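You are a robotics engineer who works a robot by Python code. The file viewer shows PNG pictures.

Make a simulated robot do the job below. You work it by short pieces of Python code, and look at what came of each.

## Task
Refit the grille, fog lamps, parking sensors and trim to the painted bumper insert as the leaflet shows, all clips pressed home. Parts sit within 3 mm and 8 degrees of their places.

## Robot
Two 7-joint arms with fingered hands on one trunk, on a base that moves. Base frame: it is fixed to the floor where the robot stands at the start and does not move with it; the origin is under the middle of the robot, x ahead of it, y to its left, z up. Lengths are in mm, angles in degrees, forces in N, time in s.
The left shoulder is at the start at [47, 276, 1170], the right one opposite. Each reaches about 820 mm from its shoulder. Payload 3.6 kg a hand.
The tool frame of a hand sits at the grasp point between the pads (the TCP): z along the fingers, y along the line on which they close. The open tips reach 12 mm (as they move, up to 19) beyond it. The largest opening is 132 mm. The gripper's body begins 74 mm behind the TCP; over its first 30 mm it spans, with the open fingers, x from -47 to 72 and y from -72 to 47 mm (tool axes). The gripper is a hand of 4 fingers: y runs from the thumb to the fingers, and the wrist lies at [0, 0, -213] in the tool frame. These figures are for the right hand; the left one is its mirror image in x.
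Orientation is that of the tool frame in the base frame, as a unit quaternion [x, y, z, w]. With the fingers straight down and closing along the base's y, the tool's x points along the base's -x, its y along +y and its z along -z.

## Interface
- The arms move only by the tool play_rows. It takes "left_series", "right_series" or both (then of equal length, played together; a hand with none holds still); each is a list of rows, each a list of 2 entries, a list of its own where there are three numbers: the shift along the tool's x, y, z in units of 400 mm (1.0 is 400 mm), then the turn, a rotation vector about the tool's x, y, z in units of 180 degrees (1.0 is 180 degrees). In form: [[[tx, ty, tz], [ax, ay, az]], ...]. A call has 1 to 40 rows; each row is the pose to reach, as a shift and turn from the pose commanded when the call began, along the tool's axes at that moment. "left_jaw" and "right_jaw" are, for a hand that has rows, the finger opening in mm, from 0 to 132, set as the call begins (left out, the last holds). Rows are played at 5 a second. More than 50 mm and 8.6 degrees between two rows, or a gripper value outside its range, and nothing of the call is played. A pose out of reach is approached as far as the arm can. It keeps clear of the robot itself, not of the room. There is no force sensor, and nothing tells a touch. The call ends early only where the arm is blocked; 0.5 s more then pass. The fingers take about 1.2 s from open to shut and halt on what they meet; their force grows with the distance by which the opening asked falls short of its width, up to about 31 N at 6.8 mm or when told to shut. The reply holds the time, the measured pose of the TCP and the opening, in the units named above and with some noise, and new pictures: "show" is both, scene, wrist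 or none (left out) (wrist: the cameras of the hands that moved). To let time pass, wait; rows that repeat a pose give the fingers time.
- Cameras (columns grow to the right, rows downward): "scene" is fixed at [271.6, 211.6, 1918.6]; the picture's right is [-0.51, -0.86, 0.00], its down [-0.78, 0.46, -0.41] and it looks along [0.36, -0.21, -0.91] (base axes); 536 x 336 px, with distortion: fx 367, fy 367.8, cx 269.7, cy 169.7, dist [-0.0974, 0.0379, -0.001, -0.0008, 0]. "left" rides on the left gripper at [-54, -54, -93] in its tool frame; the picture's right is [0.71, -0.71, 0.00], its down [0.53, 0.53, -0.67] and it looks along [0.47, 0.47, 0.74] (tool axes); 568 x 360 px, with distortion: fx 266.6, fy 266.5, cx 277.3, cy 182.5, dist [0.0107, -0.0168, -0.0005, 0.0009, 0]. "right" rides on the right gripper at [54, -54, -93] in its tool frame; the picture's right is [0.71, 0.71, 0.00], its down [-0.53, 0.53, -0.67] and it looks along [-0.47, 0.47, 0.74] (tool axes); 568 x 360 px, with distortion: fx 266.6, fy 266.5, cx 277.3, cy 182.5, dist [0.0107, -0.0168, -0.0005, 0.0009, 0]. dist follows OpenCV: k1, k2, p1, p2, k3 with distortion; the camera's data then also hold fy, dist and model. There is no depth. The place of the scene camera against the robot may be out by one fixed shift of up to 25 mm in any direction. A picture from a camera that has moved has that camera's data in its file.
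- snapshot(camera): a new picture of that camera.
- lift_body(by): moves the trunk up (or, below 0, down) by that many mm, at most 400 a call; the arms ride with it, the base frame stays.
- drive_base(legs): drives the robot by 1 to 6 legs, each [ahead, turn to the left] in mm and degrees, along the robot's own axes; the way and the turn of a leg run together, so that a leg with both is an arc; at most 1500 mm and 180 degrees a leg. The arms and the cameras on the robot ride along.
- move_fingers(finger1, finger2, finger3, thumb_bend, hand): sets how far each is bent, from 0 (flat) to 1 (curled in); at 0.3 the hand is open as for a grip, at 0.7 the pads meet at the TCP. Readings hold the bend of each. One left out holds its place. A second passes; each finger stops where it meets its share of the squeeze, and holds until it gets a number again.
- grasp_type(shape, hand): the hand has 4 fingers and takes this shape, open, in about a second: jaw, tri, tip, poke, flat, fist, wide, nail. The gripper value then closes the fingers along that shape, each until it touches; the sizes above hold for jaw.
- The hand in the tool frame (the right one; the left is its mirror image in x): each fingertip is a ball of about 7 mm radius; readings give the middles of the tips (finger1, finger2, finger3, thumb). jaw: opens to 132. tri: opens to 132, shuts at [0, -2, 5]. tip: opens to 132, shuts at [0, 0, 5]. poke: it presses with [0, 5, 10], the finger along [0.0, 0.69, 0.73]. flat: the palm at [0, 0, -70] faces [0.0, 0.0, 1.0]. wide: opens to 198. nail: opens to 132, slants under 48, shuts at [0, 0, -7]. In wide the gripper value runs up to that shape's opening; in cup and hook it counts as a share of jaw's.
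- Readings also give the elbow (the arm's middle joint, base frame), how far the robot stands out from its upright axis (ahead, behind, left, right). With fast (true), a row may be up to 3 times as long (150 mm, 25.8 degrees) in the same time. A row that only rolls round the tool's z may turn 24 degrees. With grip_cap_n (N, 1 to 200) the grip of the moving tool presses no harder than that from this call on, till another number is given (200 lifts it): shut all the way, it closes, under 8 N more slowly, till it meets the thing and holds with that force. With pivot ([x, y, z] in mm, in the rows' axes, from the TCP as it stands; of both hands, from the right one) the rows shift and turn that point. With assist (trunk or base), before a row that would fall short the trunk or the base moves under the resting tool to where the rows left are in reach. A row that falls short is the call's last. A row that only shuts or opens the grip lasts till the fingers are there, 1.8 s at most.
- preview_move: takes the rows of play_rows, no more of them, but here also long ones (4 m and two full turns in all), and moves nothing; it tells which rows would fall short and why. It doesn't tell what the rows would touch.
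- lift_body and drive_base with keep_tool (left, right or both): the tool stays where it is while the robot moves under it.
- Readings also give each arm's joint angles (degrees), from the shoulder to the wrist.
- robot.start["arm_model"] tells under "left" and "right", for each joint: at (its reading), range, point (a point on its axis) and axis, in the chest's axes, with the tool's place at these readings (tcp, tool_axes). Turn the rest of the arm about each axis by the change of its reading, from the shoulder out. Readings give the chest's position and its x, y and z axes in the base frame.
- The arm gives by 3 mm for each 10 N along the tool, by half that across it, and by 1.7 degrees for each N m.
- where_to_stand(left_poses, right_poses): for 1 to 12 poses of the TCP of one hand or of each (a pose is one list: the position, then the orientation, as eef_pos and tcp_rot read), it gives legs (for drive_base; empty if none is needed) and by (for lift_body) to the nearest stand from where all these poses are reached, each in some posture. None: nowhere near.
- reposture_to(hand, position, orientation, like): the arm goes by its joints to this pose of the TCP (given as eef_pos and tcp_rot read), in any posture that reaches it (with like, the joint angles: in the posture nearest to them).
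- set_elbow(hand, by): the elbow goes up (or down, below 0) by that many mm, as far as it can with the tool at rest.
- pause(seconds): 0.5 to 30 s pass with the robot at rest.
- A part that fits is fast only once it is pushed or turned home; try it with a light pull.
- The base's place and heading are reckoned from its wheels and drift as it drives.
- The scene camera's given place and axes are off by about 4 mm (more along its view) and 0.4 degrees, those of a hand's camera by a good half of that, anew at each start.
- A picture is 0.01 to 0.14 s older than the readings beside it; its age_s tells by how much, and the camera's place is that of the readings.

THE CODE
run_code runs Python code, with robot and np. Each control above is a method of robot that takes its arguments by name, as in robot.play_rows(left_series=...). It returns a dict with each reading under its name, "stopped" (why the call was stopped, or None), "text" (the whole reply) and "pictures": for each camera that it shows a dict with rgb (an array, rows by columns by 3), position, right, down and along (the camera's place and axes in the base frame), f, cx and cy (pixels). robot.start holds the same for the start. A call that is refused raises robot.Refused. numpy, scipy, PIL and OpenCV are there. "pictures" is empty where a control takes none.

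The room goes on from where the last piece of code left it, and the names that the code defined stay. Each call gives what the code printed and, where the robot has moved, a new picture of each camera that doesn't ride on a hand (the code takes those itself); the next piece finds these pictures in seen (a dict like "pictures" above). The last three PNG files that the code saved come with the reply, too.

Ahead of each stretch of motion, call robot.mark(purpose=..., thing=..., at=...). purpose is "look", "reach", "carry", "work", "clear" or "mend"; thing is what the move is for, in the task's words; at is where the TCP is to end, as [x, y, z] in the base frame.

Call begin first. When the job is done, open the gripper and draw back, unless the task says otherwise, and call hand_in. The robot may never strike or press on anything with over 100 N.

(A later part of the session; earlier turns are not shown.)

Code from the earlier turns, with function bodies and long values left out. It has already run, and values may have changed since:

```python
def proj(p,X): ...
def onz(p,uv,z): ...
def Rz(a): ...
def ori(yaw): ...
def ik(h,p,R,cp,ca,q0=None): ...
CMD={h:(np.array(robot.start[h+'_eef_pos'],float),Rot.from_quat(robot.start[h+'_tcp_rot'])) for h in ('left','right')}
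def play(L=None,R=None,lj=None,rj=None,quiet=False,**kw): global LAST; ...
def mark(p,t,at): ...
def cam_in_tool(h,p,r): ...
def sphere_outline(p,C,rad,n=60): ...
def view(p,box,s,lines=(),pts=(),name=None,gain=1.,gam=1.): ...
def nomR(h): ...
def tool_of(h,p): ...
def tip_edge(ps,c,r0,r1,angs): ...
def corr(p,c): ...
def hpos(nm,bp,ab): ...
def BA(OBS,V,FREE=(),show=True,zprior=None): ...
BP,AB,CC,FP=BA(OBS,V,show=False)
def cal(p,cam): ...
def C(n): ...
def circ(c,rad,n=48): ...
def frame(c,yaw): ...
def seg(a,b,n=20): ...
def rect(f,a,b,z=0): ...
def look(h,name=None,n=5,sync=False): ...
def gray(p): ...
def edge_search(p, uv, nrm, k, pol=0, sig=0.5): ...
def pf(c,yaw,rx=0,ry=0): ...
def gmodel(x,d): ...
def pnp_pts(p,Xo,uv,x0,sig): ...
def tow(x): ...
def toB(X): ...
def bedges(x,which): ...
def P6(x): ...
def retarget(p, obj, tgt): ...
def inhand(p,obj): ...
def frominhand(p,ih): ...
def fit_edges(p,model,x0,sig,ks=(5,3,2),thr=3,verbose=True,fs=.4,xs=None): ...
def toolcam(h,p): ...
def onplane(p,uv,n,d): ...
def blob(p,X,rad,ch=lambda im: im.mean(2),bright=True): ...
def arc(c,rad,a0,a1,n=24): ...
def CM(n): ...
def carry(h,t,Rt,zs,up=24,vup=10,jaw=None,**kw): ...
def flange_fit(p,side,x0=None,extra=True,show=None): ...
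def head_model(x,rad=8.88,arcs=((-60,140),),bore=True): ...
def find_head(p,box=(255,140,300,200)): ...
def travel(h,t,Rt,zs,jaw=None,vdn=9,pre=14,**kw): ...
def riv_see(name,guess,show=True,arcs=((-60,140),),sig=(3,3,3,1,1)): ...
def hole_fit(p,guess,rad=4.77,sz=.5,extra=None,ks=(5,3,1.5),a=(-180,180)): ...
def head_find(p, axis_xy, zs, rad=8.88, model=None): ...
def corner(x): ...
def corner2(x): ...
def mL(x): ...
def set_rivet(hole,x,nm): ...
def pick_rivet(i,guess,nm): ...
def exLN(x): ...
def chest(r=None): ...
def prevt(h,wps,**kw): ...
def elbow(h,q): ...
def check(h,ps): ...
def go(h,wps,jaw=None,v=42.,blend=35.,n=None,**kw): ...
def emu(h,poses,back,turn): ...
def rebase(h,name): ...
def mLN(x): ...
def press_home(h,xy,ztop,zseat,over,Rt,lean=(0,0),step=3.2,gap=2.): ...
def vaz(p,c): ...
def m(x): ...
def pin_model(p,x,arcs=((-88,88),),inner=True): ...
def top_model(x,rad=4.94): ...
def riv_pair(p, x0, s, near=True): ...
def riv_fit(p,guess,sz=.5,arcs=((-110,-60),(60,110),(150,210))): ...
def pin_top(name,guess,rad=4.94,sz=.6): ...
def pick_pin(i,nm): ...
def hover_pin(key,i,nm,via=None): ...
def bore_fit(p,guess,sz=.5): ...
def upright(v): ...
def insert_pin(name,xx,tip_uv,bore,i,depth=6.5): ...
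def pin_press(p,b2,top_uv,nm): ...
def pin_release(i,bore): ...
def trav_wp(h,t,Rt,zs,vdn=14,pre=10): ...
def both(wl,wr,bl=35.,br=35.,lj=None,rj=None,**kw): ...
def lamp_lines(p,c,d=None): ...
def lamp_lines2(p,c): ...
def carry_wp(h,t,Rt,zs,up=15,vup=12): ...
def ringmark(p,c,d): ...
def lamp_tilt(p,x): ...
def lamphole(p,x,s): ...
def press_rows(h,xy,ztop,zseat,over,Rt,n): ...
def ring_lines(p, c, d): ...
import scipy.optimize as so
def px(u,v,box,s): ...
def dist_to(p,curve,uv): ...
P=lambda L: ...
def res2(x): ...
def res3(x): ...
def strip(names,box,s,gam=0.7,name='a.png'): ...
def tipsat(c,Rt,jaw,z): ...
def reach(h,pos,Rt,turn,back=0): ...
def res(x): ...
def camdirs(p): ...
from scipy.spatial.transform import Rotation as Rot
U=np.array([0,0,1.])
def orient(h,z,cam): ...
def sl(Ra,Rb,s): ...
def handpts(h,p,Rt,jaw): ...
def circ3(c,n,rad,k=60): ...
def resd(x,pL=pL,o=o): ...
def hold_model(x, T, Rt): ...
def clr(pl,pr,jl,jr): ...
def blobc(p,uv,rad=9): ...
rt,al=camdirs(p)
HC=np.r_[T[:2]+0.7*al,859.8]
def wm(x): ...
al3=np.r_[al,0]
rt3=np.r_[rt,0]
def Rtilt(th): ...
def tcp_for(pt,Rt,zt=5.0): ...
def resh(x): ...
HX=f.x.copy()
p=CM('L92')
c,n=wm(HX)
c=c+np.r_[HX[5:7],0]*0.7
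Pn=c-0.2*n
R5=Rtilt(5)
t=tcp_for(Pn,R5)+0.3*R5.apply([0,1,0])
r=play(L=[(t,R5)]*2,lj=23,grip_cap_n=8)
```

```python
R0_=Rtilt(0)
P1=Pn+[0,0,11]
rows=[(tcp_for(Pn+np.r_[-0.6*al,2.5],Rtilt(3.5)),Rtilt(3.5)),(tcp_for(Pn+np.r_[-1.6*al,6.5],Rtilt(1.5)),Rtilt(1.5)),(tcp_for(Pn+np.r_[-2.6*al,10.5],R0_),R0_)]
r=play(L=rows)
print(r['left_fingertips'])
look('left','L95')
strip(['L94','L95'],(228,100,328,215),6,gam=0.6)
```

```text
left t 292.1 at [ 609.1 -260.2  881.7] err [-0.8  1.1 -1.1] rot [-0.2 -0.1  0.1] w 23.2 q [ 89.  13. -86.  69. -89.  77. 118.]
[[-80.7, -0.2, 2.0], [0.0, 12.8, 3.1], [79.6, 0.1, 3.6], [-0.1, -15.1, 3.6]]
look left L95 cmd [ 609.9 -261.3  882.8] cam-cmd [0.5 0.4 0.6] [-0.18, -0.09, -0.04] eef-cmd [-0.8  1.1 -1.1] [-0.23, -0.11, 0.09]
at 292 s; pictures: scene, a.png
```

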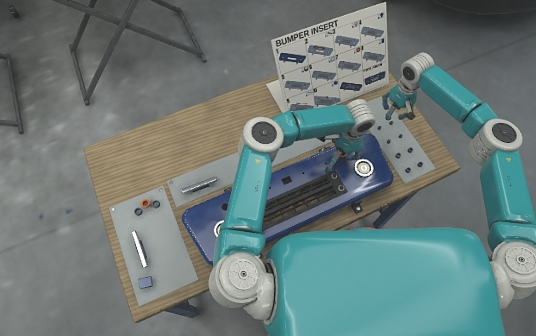

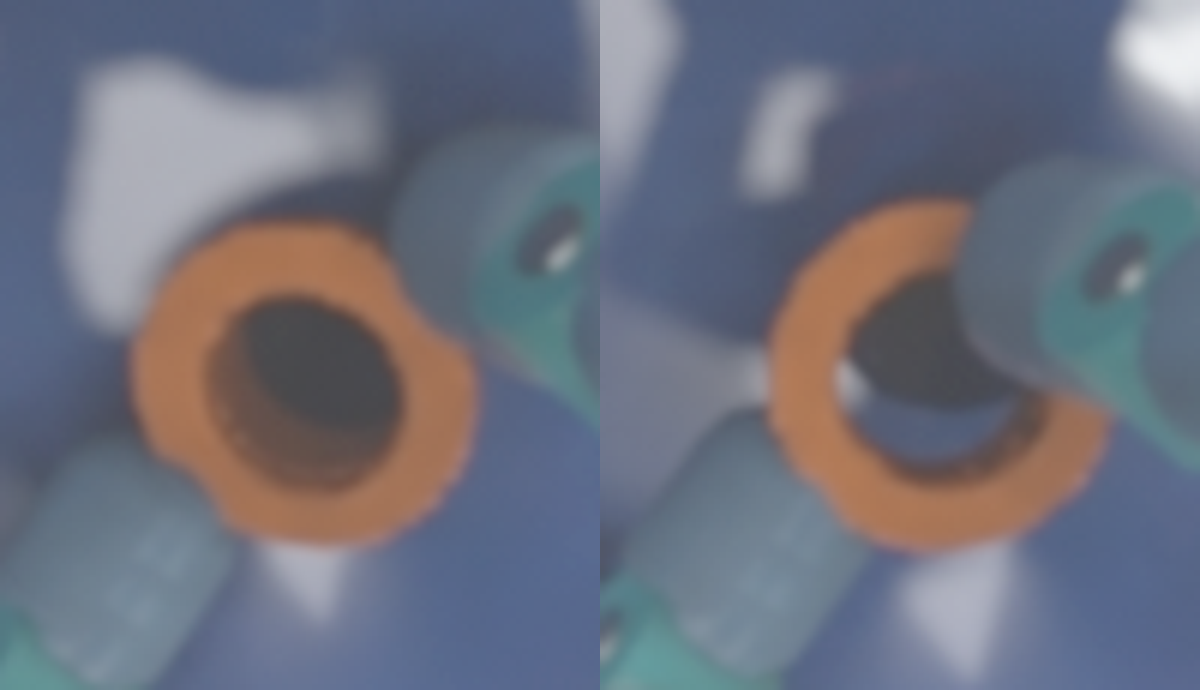

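```python
p=CM('L95');T=CMD['left'][0]
box=(228,100,328,215);s=6
o2=P([(168,380),(335,198),(330,552),(215,255),(205,475),(450,512),(508,420)])
i2=P([(235,375),(340,270),(335,487),(275,297),(268,455),(415,455),(445,400)])
b2=P([(335,462),(390,440),(415,400),(285,450)])
def resh(x):
    c,n=wm(x)
    tipd=[]
    for tip in r['left_fingertips'][1::2]:
        q=T+R0_.apply(tip);v=q-c;a=v@n;rad=np.linalg.norm(v-a*n)
        tipd.append(np.hypot(rad-14.1,np.clip(a,-9,0)+np.clip(a-2,0,9)) )
    return np.r_[dist_to(p,circ3(c,n,14.0,200),o2),dist_to(p,circ3(c,n,8.4,200),i2),dist_to(p,circ3(c+12.3*n,n,8.5,200),b2),(tipd[0]-4.5)/1.0]
for z0 in (14,17,20):
    f=so.least_squares(resh,[-5,0,z0,28,-20]);print(f.x,np.round(f.fun,1))
c,n=wm(f.x)
print('tilt',np.degrees(np.arccos(-n[2])))
for tip in r['left_fingertips'][1::2]:
    q=T+R0_.apply(tip);v=q-c;a=v@n;print(round(a,1),round(np.linalg.norm(v-a*n),1),((q-HC)[:2]@al).round(1),((q-HC)[:2]@rt).round(1),(q-HC)[2].round(1))
e=c+12.3*n;print('end',((e-HC)[:2]@al).round(1),((e-HC)[:2]@rt).round(1),(e-HC)[2].round(1))
lo=circ3(e,n,10.9);q=lo[lo[:,2].argmin()];print('toe',((q-HC)[:2]@al).round(1),((q-HC)[:2]@rt).round(1),(q-HC)[2].round(1))
lo=circ3(c+2*n,n,14.1);q=lo[lo[:,2].argmin()];print('flange low',((q-HC)[:2]@al).round(1),((q-HC)[:2]@rt).round(1),(q-HC)[2].round(1))
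view(p,(228,100,328,215),8,[proj(p,l) for l in (circ3(c,n,14),circ3(e,n,8.5),circ(HC,11.5))],name='a.png',gam=0.6)
```

```text
[ -4.7   4.5  18.   19.8 -28. ] [ 0.3  0.1 -0.1  0.1  1.2  0.2  0.7 -0.5 -0.  -0.7  0.  -0.4 -0.1  0.3 -0.1 -0.4  0.1  0.5 -0.5]
[ -4.7   4.5  18.   19.8 -28. ] [ 0.3  0.1 -0.1  0.1  1.2  0.2  0.7 -0.5 -0.  -0.7  0.  -0.4 -0.1  0.3 -0.1 -0.4  0.1  0.5 -0.5]
[ -4.7   4.5  18.   19.8 -28. ] [ 0.3  0.1 -0.1  0.1  1.3  0.2  0.7 -0.5 -0.  -0.7  0.  -0.4 -0.1  0.3 -0.1 -0.4  0.1  0.5 -0.5]
tilt 32.75956823739969
5.7 15.7 -5.2 -12.1 19.9
-6.5 9.5 -5.4 15.8 19.4
end -0.9 -1.1 7.7
toe -6.4 6.3 1.8
flange low -11.2 13.1 8.7
at 292 s; pictures: a.png
```

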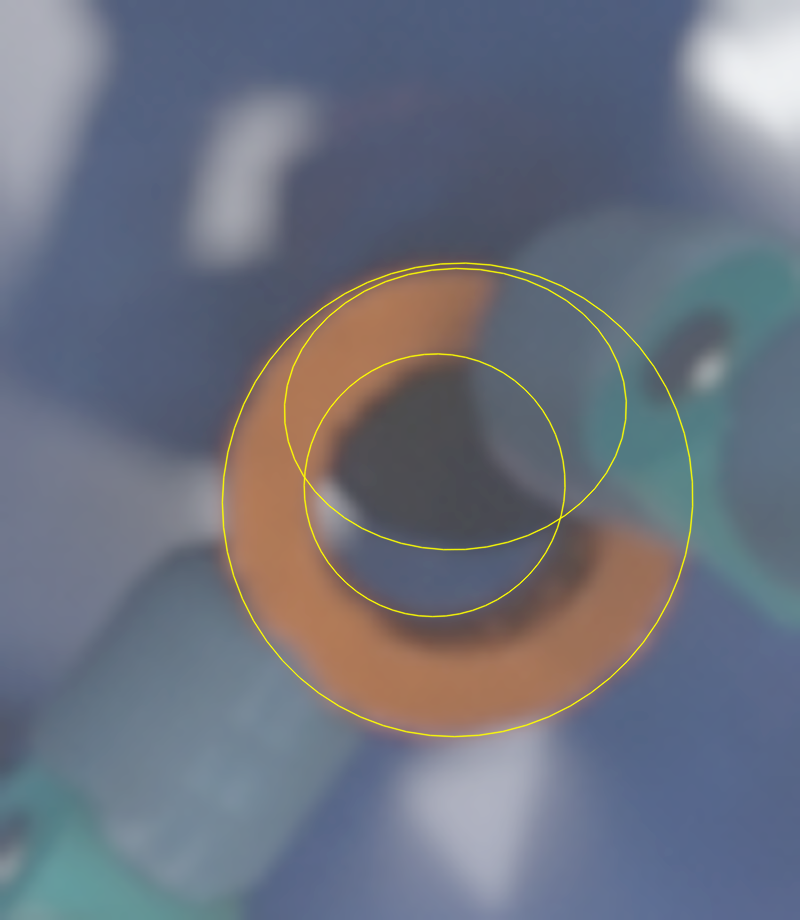

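```python
T=CMD['left'][0].copy()
t=T+26*al3+[0,0,-2.5]
mark('mend','sensor holder',t)
rows=[(T+3*al3+[0,0,2.5],R0_),(T+14*al3+[0,0,3],R0_),(T+25*al3+[0,0,2],R0_),(t+[0,0,1.5],R0_),(t,R0_)]
r=play(L=rows)
print(r['left_fingertips'])
look('left','L96')
strip(['L95','L96'],(228,100,328,215),6,gam=0.6)
```

```text
left t 293.4 at [ 615.2 -286.   880. ] err [-1.6  0.4 -0.3] rot [-0.1  0.1  0.1] w 22.0 q [ 90.   8. -85.  58. -88.  77. 112.]
[[-95.1, -0.2, -9.7], [0.7, 18.5, 5.5], [96.1, 0.1, -10.2], [-0.3, -18.1, 5.2]]
look left L96 cmd [ 616.8 -286.4  880.3] cam-cmd [-0.7  0.4  0.5] [-0.18, 0.03, -0.05] eef-cmd [-1.6  0.4 -0.3] [-0.09, 0.07, 0.09]
at 293 s; pictures: scene, a.png
```

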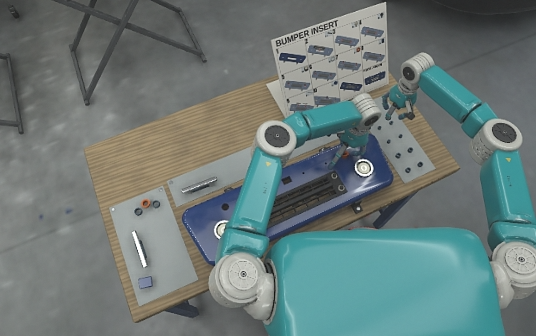

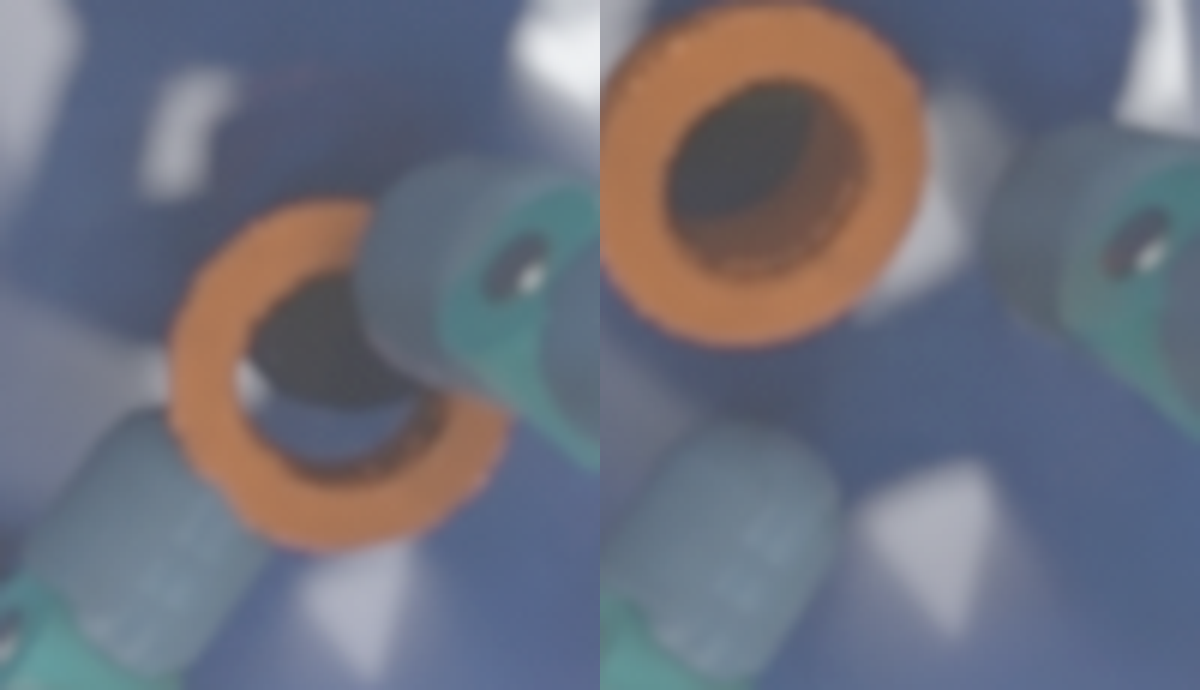

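```python
p=CM('L96');T=CMD['left'][0]
box=(215,85,300,170);s=10
view(p,box,s,[],name='a.png',gam=0.6)
view(p,(0,0,568,360),2,[proj(p,circ(HC,11.5))],name='b.png',gam=0.7)
```

```text
at 293 s; pictures: a.png, b.png
```

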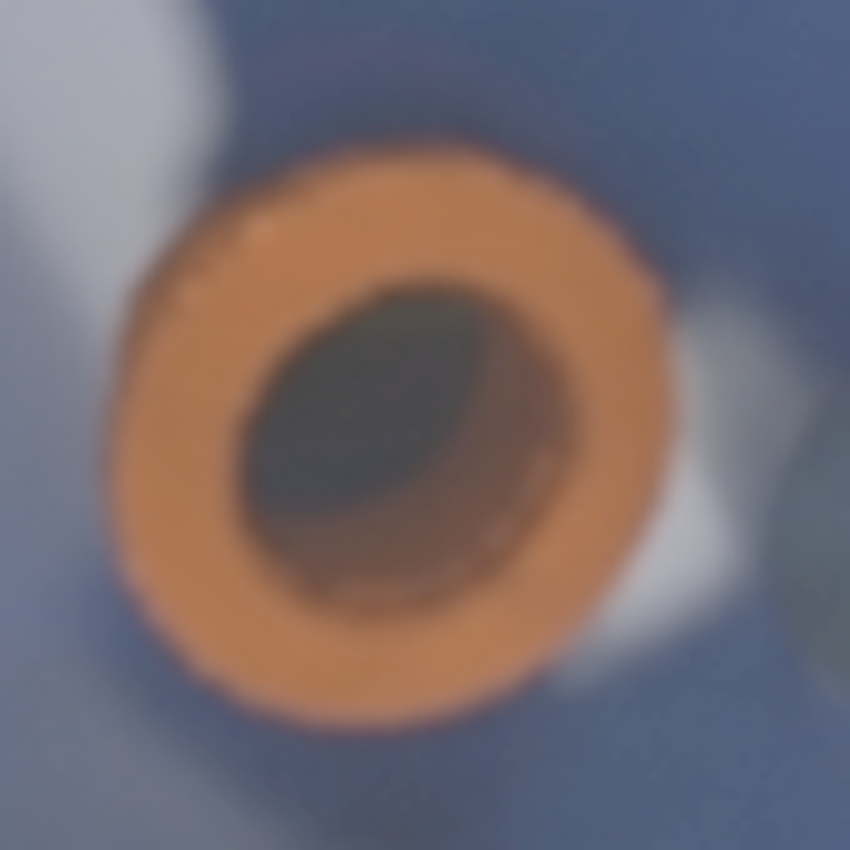

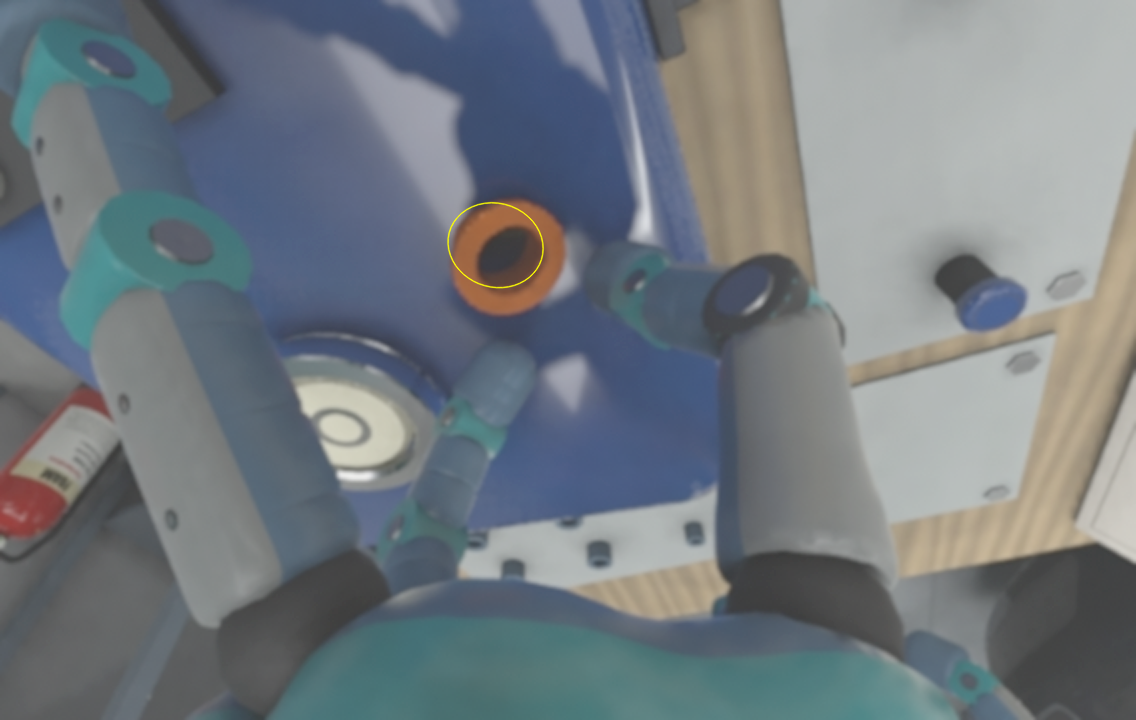

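```python
o2=P([(105,470),(678,410),(425,140),(365,733),(175,660),(590,620),(590,205),(195,255)])
i2=P([(235,470),(585,425),(430,275),(375,625),(280,590),(520,555),(285,345),(540,325)])
b2=P([(290,518),(390,498),(460,430),(492,330)])
def resh(x):
    c,n=wm(x)
    return np.r_[dist_to(p,circ3(c,n,14.0,200),o2),dist_to(p,circ3(c,n,8.4,200),i2),dist_to(p,circ3(c+12.3*n,n,8.5,200),b2),(x[2]-7.5)/1.5]
f=so.least_squares(resh,[0,3,7.5,0,-25]);print(f.x,np.round(f.fun,1))
def report(x):
    c,n=wm(x)
    print('tilt',np.degrees(np.arccos(-n[2])).round(1))
    e=c+12.3*n
    rel=lambda q:(((q-HC)[:2]@al).round(1),((q-HC)[:2]@rt).round(1),(q-HC)[2].round(1))
    print('end',rel(e))
    lo=circ3(e,n,10.9);print('toe',rel(lo[lo[:,2].argmin()]),'heel',rel(lo[lo[:,2].argmax()]))
    lo=circ3(c+2*n,n,14.1);print('flange low',rel(lo[lo[:,2].argmin()]))
    lo=circ3(c,n,14.1);print('flange high',rel(lo[lo[:,2].argmax()]))
report(f.x)
```

```text
[  2.3   4.    8.3 -12.6 -21.5] [-0.2  0.7 -0.8 -0.5 -0.7  0.5  0.3 -0.   0.5 -0.9 -0.1 -0.3 -0.4  0.5  0.5 -0.1  0.2  0.   0.  -0.7  0.5]
tilt 24.4
end (np.float64(-0.3), np.float64(-0.4), np.float64(-2.9))
toe (np.float64(4.7), np.float64(8.2), np.float64(-7.4)) heel (np.float64(-5.2), np.float64(-9.0), np.float64(1.6))
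flange low (np.float64(8.3), np.float64(14.4), np.float64(0.6))
flange high (np.float64(-4.2), np.float64(-7.1), np.float64(14.1))
at 293 s; pictures: none, as the robot has not moved
```

```python
c,n=wm(f.x)
d=np.r_[n[:2]/np.linalg.norm(n[:2]),0]   # towards the high side
print(d@al3,d@rt3)
Rp=Rot.from_matrix(np.c_[np.cross(d,-U),d,-U])
print(np.degrees((R0_.inv()*Rp).as_rotvec()))
t=HC-1.5*d; t[2]=899.
mark('mend','sensor holder',np.r_[HC[:2],882.])
r=go('left',[(T+[0,0,12],R0_,10),(t,Rp,12)],blend=5)
r=robot.grasp_type(shape='jaw',hand='left');LAST=r
look('left','L97')
p97=CM('L97')
view(p97,(230,80,325,175),9,[proj(p97,circ3(c,n,14.)),proj(p97,circ3(c+12.3*n,n,8.5))],name='a.png',gam=0.6)
```

```text
-0.4934179680343589 -0.8688025068275737
[-0.  -0.  29.8]
left t 295.0 at [ 612.2 -266.2  898.7] err [ 0.1  0.7 -0.3] rot [-0.1  0.2 -0.1] w 22.0 q [ 90.  13. -84.  68. -88.  78.  87.]
look left L97 cmd [ 612.1 -266.9  899. ] cam-cmd [1.4 0.3 1.2] [-0.18, 0.27, 0.14] eef-cmd [-0.1  0.5 -0.5] [-0.05, 0.25, 0.11]
at 296 s; pictures: scene, a.png
```

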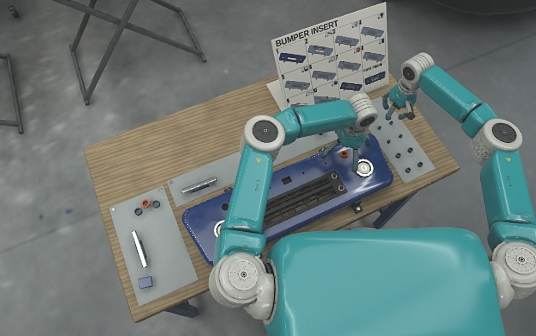

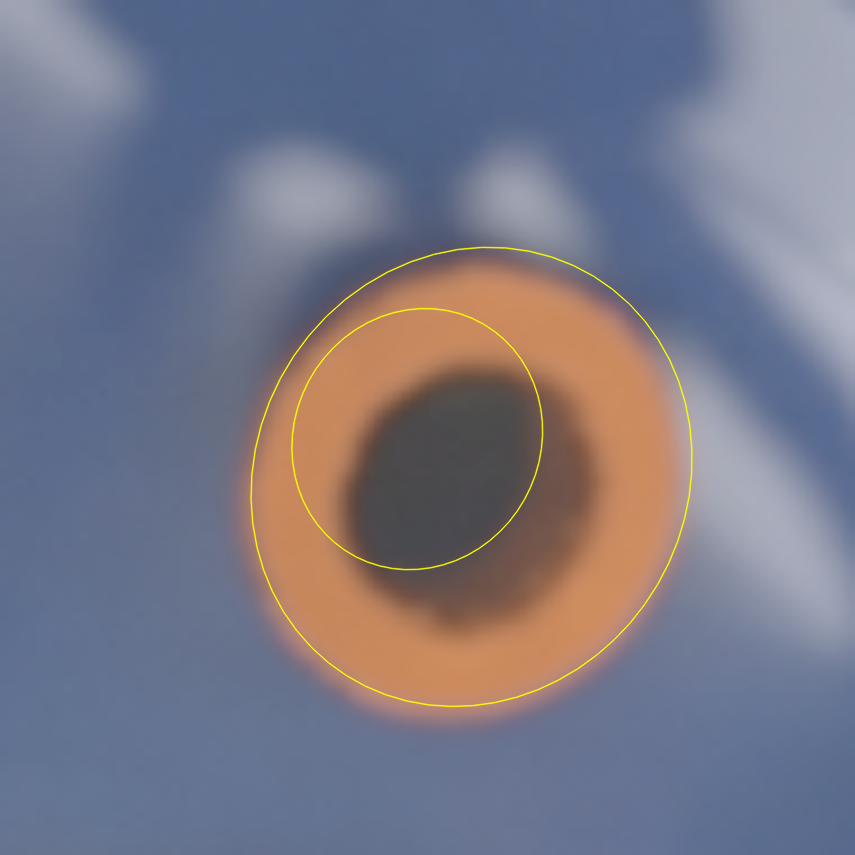

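```python
def pt(s,z): return (np.r_[(HC+s*d)[:2],z],Rp)
r=play(L=[pt(-1.5,899)]*3+[pt(-1.5,895),pt(-1.5,891),pt(-1.5,888)],lj=6,grip_cap_n=20)
print(r['left_fingertips'])
look('left','L98')
r=play(L=[pt(-1.2,886),pt(-0.5,884),pt(0.3,882)])
print(r['left_fingertips'])
look('left','L99')
strip(['L98','L99'],(228,95,328,205),6,gam=0.6)
```

```text
left t 300.1 at [ 611.6 -266.   888.1] err [-0.5  0.9  0.1] rot [-0.1  0.3  0.1] w 5.0 q [ 89.  12. -85.  67. -88.  78.  87.]
[[-9.7, 0.1, 5.1], [0.2, 10.0, 4.8], [10.7, 0.1, 4.9], [0.2, -8.8, 6.4]]
look left L98 cmd [ 612.1 -266.9  888. ] cam-cmd [0.1 0.7 1.9] [-0.12, 0.11, 0.12] eef-cmd [-0.5  0.9  0.1] [-0.05, 0.25, 0.11]
left t 300.9 at [ 611.1 -264.4  882. ] err [0.8 2.1 0. ] rot [-0.1  0.3  0.1] w 5.0 q [ 89.  12. -85.  67. -89.  77.  87.]
[[-9.7, 0.1, 5.1], [-0.4, 9.3, 4.8], [10.7, 0.1, 4.9], [0.2, -8.8, 6.4]]
look left L99 cmd [ 610.3 -266.5  882. ] cam-cmd [0.2 0.4 0.7] [0.02, 0.22, 0.1] eef-cmd [0.8 2.1 0. ] [-0.05, 0.25, 0.11]
at 301 s; pictures: scene, a.png
```

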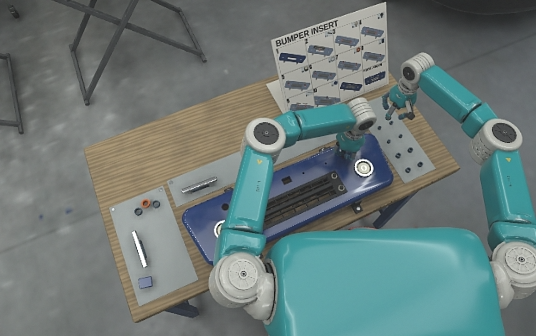

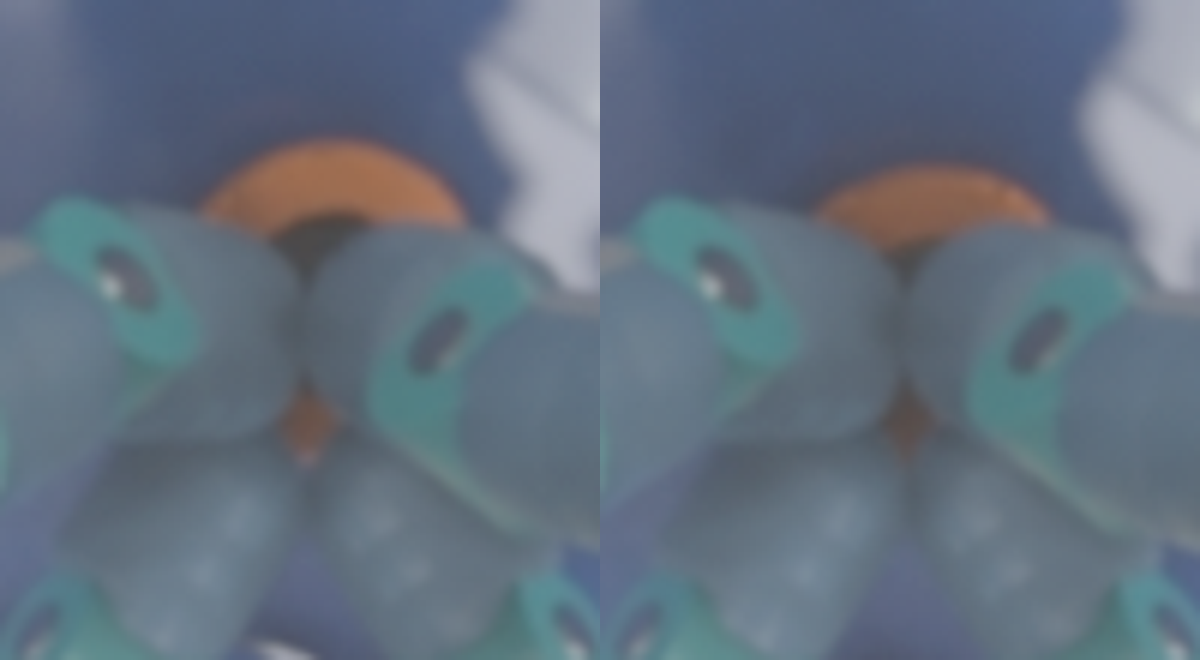

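```python
r=play(L=[pt(0.3,880),pt(0.2,877.5)])
print(r['left_fingertips'])
look('left','L100')
strip(['L99','L100'],(228,95,328,205),6,gam=0.6)
p=CM('L100')
view(p,(228,95,328,205),8,[proj(p,circ(HC+[0,0,z],14.1)) for z in (2,5)],name='b.png',gam=0.6)
```

```text
left t 301.8 at [ 609.  -266.   876.7] err [-1.4  0.5 -0.8] rot [-0.1  0.3  0.1] w 5.0 q [ 88.  12. -86.  66. -89.  77.  87.]
[[-9.7, 0.1, 5.1], [-0.4, 9.3, 4.8], [10.7, 0.1, 4.9], [0.2, -8.8, 6.4]]
look left L100 cmd [ 610.4 -266.5  877.5] cam-cmd [ 0.9  1.7 -0.6] [-0.05, 0.17, -0.05] eef-cmd [-1.4  0.5 -0.8] [-0.05, 0.25, 0.11]
at 302 s; pictures: scene, a.png, b.png
```

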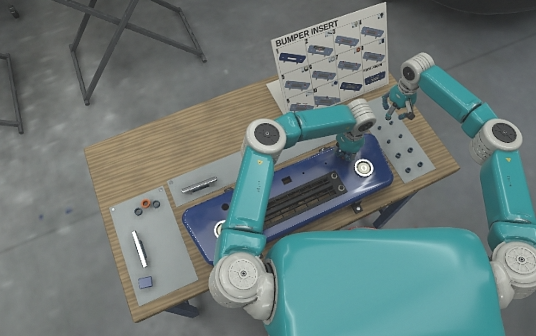

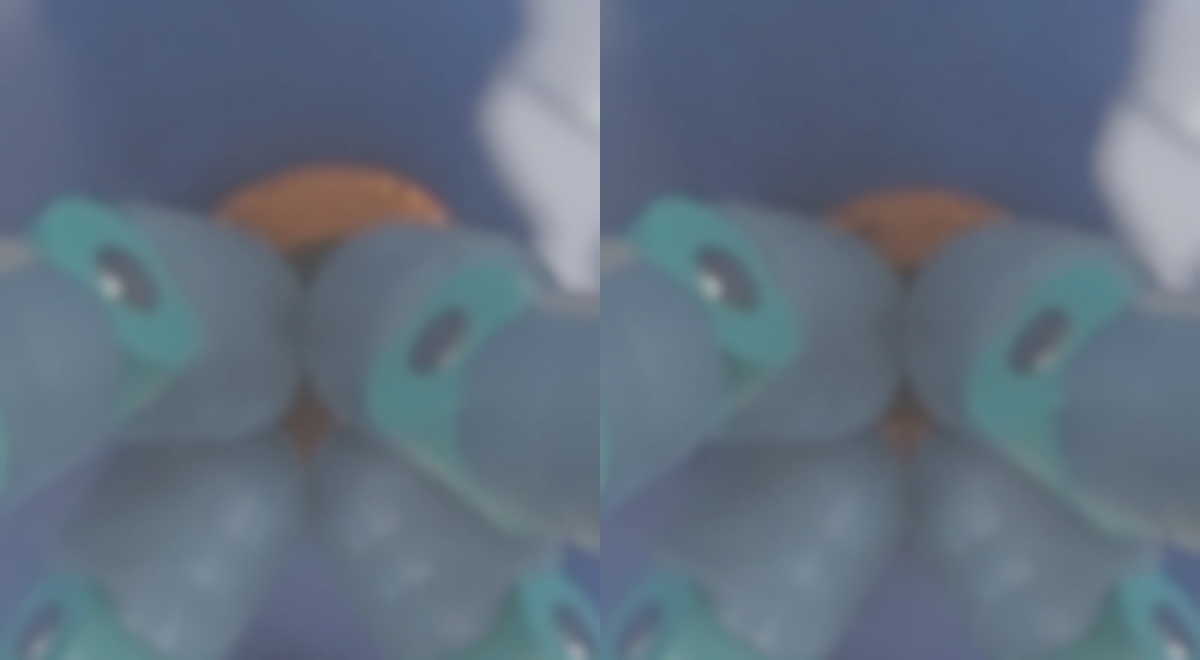

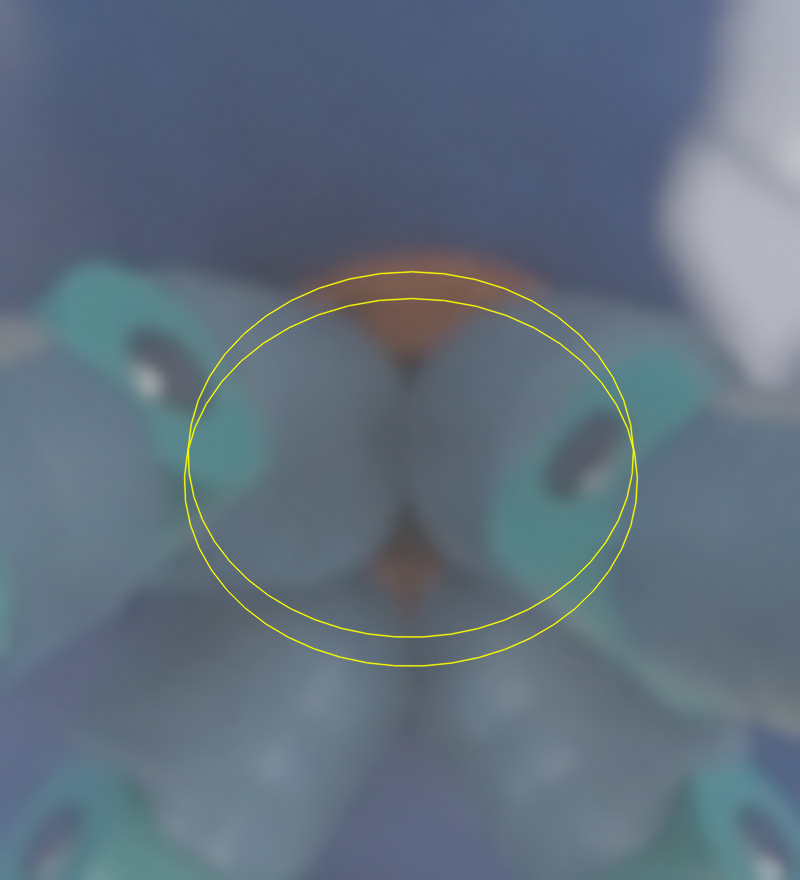

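```python
mark('work','sensor holder',np.r_[HC[:2],868.])
r=play(L=[pt(0,874.5),pt(0,871.5),pt(0,869),pt(0,867)])
print(r['stopped'],r['left_fingertips'])
mark('clear','sensor holder',np.r_[HC[:2],915.])
r=play(L=[pt(0,873),pt(0,886),pt(0,903),pt(0,915)])
look('left','L101')
p=CM('L101')
view(p,(228,55,328,155),9,[proj(p,circ(HC+[0,0,z],14.1)) for z in (2,)]+[proj(p,circ(HC+[0,0,2],8.5))],name='b.png',gam=0.6)
```

```text
left t 303.0 at [ 612.  -266.   875.7] err [1.4 0.6 8.7] rot [-0.4 -0.3  0.2] w 7.4 q [ 88.  12. -86.  66. -89.  76.  87.]
None [[-8.2, -0.4, 4.3], [-0.4, 9.3, 4.8], [8.7, -0.2, 5.5], [-0.2, -7.6, 4.1]]
left t 304.3 at [ 608.3 -266.4  914.4] err [-2.3  0.2 -0.6] rot [-0.1  0.1  0.1] w 5.0 q [ 92.  14. -83.  69. -87.  80.  88.]
look left L101 cmd [ 610.6 -266.6  915. ] cam-cmd [-0.2  2.3  2.7] [-0.04, 0.18, -0.04] eef-cmd [-2.3  0.2 -0.6] [-0.07, 0.09, 0.11]
at 304 s; pictures: scene, b.png
```

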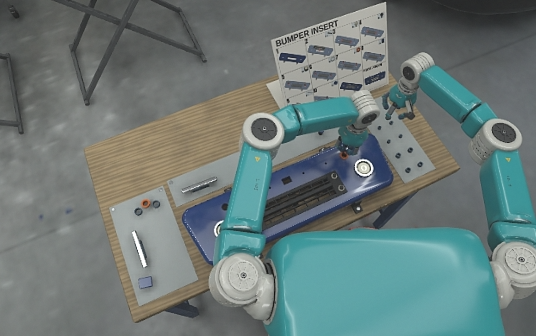

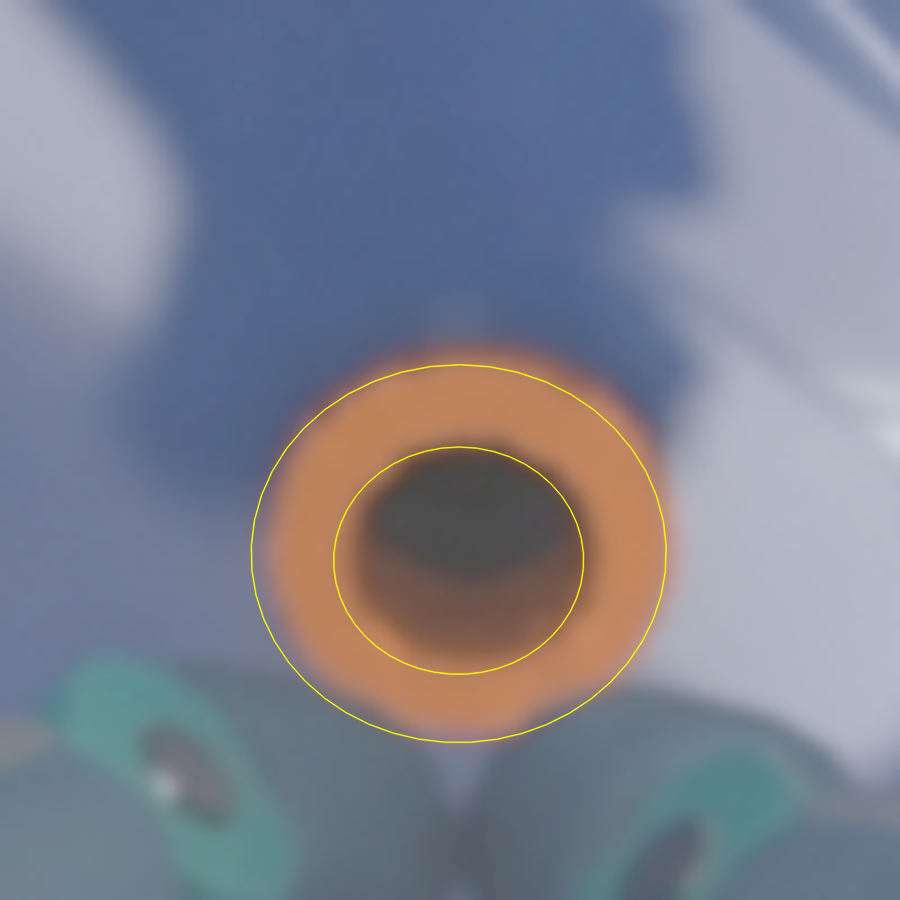

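```python
p=CM('L67')
print('big',onz(p,np.array([(826/2,108/2)]),808.),'small',onz(p,np.array([(755/2,322/2)]),808.))
p=CM('L50')
print('holder',onz(p,np.array([(591/2,388/2)]),812.),'small',onz(p,np.array([(558/2,428/2)]),808.),'big',onz(p,np.array([(557/2,330/2)]),808.))
print(CMD['left'][1].apply([-1,-1,0])/2**.5, LAST['left_joint angles'])
cp,ca=chest()
for yaw in (135,90,45,0):
    Rt=ori(BP[3]+yaw)
    print(yaw,Rt.apply([-1,-1,0]).round(1),[np.round(ik('left',np.array(q),Rt,cp,ca,q0=np.array([70,70,-79,90,-90,70,80.]))[0]) for q in ((806,346,820),(655.6,140,872),(740,-272,830))])
```

```text
big [[800. 386. 808.]] small [[792.9 324.3 808. ]]
holder [[809.1 352.1 812. ]] small [[792.5 323.8 808. ]] big [[797.6 381.1 808. ]]
[0.9 0.5 0. ] [91.8, 13.8, -83.4, 68.6, -86.6, 79.8, 87.9]
135 [0.1 1.4 0. ] [array([ 50.,  97., -86.,  94., -80.,  51.,  74.]), array([  64.,   86.,  -84.,  134., -104.,   67.,  134.]), array([ 84.,  -5., -88.,  11., -81.,  74., 100.])]
90 [1.1 0.9 0. ] [array([ 50.,  97., -86.,  94., -80.,  51.,  29.]), array([  61.,   86.,  -81.,  134., -104.,   68.,   89.]), array([ 85.,  -5., -89.,  11., -80.,  74.,  55.])]
45 [ 1.4 -0.1  0. ] [array([ 50.,  97., -86.,  94., -80.,  51., -16.]), array([  58.,   86.,  -78.,  134., -104.,   69.,   43.]), array([ 84.,  -5., -89.,  11., -80.,  74.,  10.])]
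0 [ 0.9 -1.1  0. ] [array([ 51.,  97., -87.,  94., -80.,  50., -61.]), array([  58.,   86.,  -78.,  134., -104.,   69.,   -2.]), array([ 84.,  -5., -88.,  11., -81.,  74., -35.])]
at 304 s; pictures: none, as the robot has not moved
```

```python
RA=ori(BP[3]+90)
t=np.array([814.,347.,850.])
mark('reach','sensor holder',[816,347,815])
w=[(np.array([790.,270.,915.]),RA),(t+[0,0,12],RA,30),(t,RA,12)]
r=go('left',w,jaw=46,blend=[60,8])
look('left','L102')
p=CM('L102')
view(p,(170,30,400,230),5,[],name='a.png',gam=0.8)
```

```text
left t 309.1 at [814.  347.1 850.8] err [0.  0.1 0.8] rot [0.  0.2 0.2] w 43.6 q [ 59. 100. -91.  94. -77.  54.  27.]
look left L102 cmd [814. 347. 850.] cam-cmd [1.2 1.5 2.4] [0.06, 0.24, 0.05] eef-cmd [0.  0.1 0.8] [0.01, 0.16, 0.16]
at 309 s; pictures: scene, a.png
```

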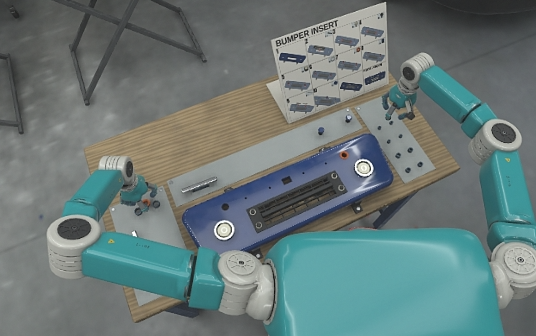

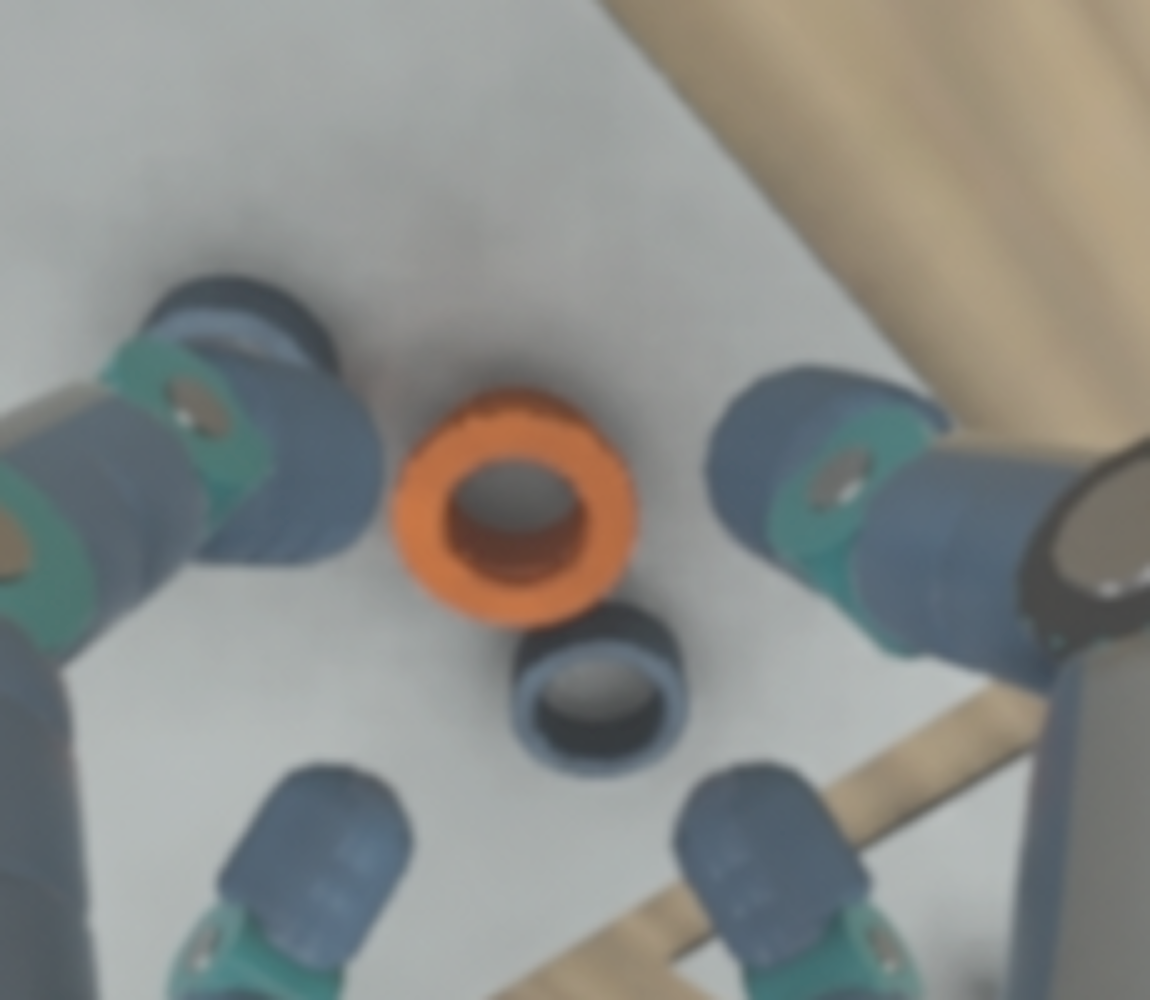

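```python
box=(170,30,400,230);s=5
ZT=801.0
o=P([(392,515),(639,515),(516,629),(516,408),(428,595),(604,595)])
it=P([(443,520),(589,520),(516,586),(516,456)])
ib=P([(516,534)]);ob=P([(516,388)])
def res(x):
    c=x[:3]
    return np.r_[dist_to(p,circ(c,14.1,200),o),dist_to(p,circ(c,8.5,200),it),dist_to(p,circ(c-[0,0,12.3],8.4,200),ib),dist_to(p,circ(c-[0,0,12.3],10.9,200),ob),(x[2]-ZT-12.3)/1.]
f=so.least_squares(res,[809,347,813.]);print(f.x,np.round(f.fun,1));H2=f.x.copy()
so_=P([(511,705),(689,705),(600,778),(600,639)]);sb=P([(600,601),(540,628),(665,628)])
def res(x):
    return np.r_[dist_to(p,circ(x[:3],x[3],200),so_),dist_to(p,circ(np.r_[x[:2],H2[2]-12.3],x[3],200),sb)]
f=so.least_squares(res,[793,320,808,10.]);print(f.x,np.round(f.fun,1));SK1=f.x.copy()
so_=P([(220,310),(160,325),(290,335)]);sb=P([(225,275),(160,305),(300,305),(335,360)])
def res(x):
    return np.r_[dist_to(p,circ(np.r_[x[:2],SK1[2]],x[2],200),so_),dist_to(p,circ(np.r_[x[:2],H2[2]-12.3],x[2],200),sb),(x[2]-11.5)/0.5]
f=so.least_squares(res,[800,380,11.5]);print(f.x,np.round(f.fun,1));SK2=np.r_[f.x[:2],SK1[2],f.x[2]]
p67=CM('L67');box=(0,0,568,360);s=2
so_=P([(776,125),(877,95),(845,58),(805,164)]);sb=P([(761,115),(775,75)])
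def res(x):
    return np.r_[dist_to(p67,circ(np.r_[x[:2],807],x[2],200),so_)]
f=so.least_squares(res,[800,384,11.5]);print('big from L67',f.x,np.round(f.fun,1))
def clear(cxy,yaw,jaw,zc):
    rr=(jaw+14)/2;out=[]
    for k in range(4):
        a=np.radians(yaw+90*k);q=np.array(cxy)+rr*np.array([np.cos(a),np.sin(a)])
        ds=[np.hypot(max(np.linalg.norm(q-S[:2])-S[3],0),max(zc-S[2],0))-7.6 for S in (SK1,SK2)]
        dh=np.linalg.norm(q-H2[:2])-14.1-7.6
        out.append((round(min(ds),1),round(dh,1)))
    return out
for sh,jaw in ((0,32),(4,40),(6,44),(8,48)):
    print(sh,jaw,clear(H2[:2]+sh*np.array([np.cos(np.radians(-6)),np.sin(np.radians(-6))]),BP[3],jaw,H2[2]-12.3+8))
```

```text
[810.4 348.3 813.5] [-0.  -0.   0.6  0.7  0.2  0.1 -0.4 -0.2 -0.3  0.5  0.6 -0.2  0.2]
[792.9 320.1 809.   11.8] [ 0.1 -0.2  0.2  0.1  0.6 -0.7 -0.1]
[799.8 380.5  11.4] [-0.4 -0.4  0.1  0.7  0.1  0.1 -0.3 -0.2]
big from L67 [800.5 384.4  11.5] [-0.7 -0.6  0.6  0.6]
0 32 [(np.float64(28.5), np.float64(1.3)), (np.float64(-3.1), np.float64(1.3)), (np.float64(11.6), np.float64(1.3)), (np.float64(-3.3), np.float64(1.3))]
4 40 [(np.float64(35.0), np.float64(9.3)), (np.float64(-0.8), np.float64(5.6)), (np.float64(11.5), np.float64(1.3)), (np.float64(-0.6), np.float64(5.6))]
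6 44 [(np.float64(38.4), np.float64(13.3)), (np.float64(0.8), np.float64(7.9)), (np.float64(11.5), np.float64(1.3)), (np.float64(1.2), np.float64(7.9))]
8 48 [(np.float64(41.8), np.float64(17.3)), (np.float64(2.7), np.float64(10.3)), (np.float64(11.5), np.float64(1.3)), (np.float64(3.2), np.float64(10.4))]
at 309 s; pictures: none, as the robot has not moved
```

```python
sh=7.5*np.array([np.cos(np.radians(-6)),np.sin(np.radians(-6))])
t=np.r_[H2[:2]+sh,814.6]
r=go('left',[(t+[0,0,14],RA,14),(t,RA,5)],jaw=49.5,blend=3)
look('left','L103')
strip(['L103'],(190,90,370,250),5,gam=0.7)
print(r['left_fingertips'])
```

```text
left t 310.5 at [816.4 347.4 815.8] err [-1.4 -0.1  1.2] rot [0.  0.2 0.2] w 47.7 q [ 59.  95. -97.  90. -76.  49.  26.]
look left L103 cmd [817.8 347.5 814.6] cam-cmd [-0.1  0.1  2.8] [-0.04, 0.17, 0.22] eef-cmd [-1.4 -0.1  1.2] [0.01, 0.16, 0.16]
[[-30.5, -0.4, 5.0], [0.1, 32.3, 6.4], [30.5, 0.2, 5.1], [0.8, -30.7, 5.2]]
at 311 s; pictures: scene, a.png
```

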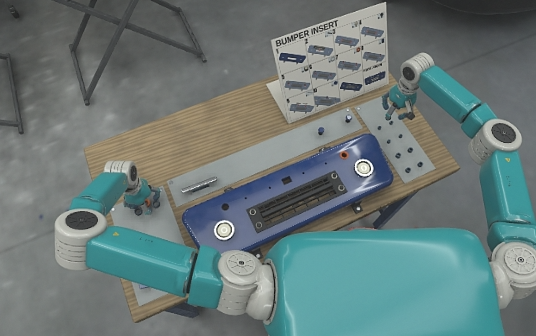

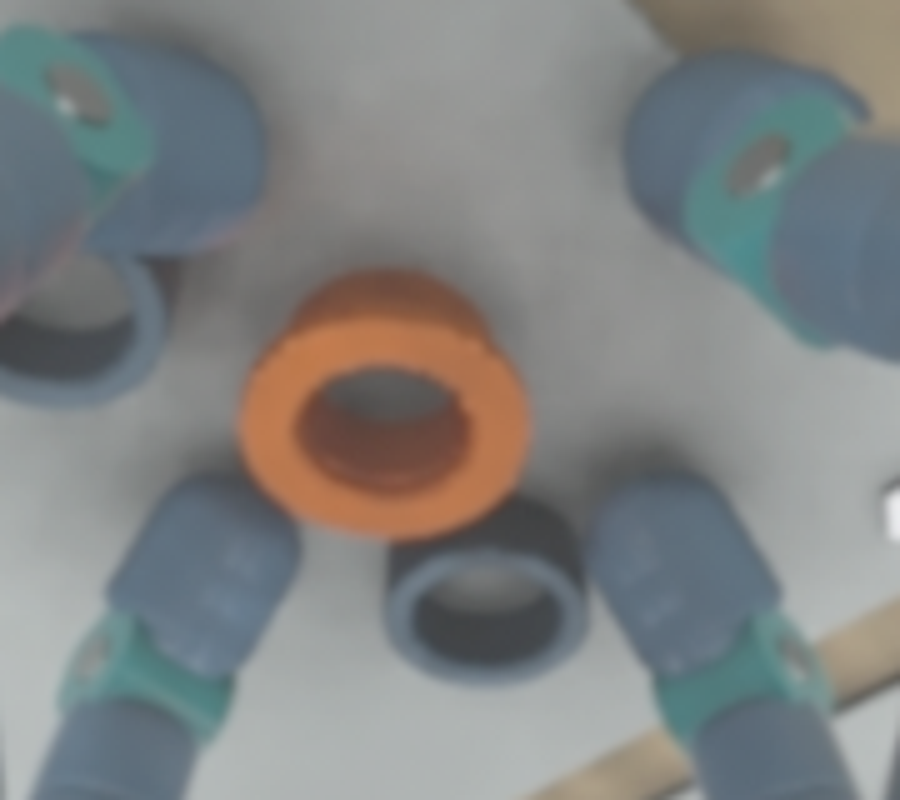

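```python
r=play(L=[(t,RA)]*3,lj=17,grip_cap_n=10)
look('left','L104')
strip(['L87','L104'],(232,115,328,220),6,gam=0.6)
print(r['left_fingertips'])
```

```text
left t 311.6 at [817.4 348.2 815.1] err [-0.4  0.7  0.5] rot [0.  0.2 0.2] w 20.6 q [ 59.  95. -97.  90. -76.  49.  26.]
look left L104 cmd [817.8 347.5 814.6] cam-cmd [-0.4 -0.7  2.8] [-0.03, 0.05, 0.07] eef-cmd [-0.4  0.7  0.5] [0.01, 0.16, 0.16]
[[-15.4, 0.6, 4.2], [-0.4, 16.6, 4.1], [14.7, -1.0, 4.8], [-0.5, -14.2, 4.3]]
at 312 s; pictures: scene, a.png
```

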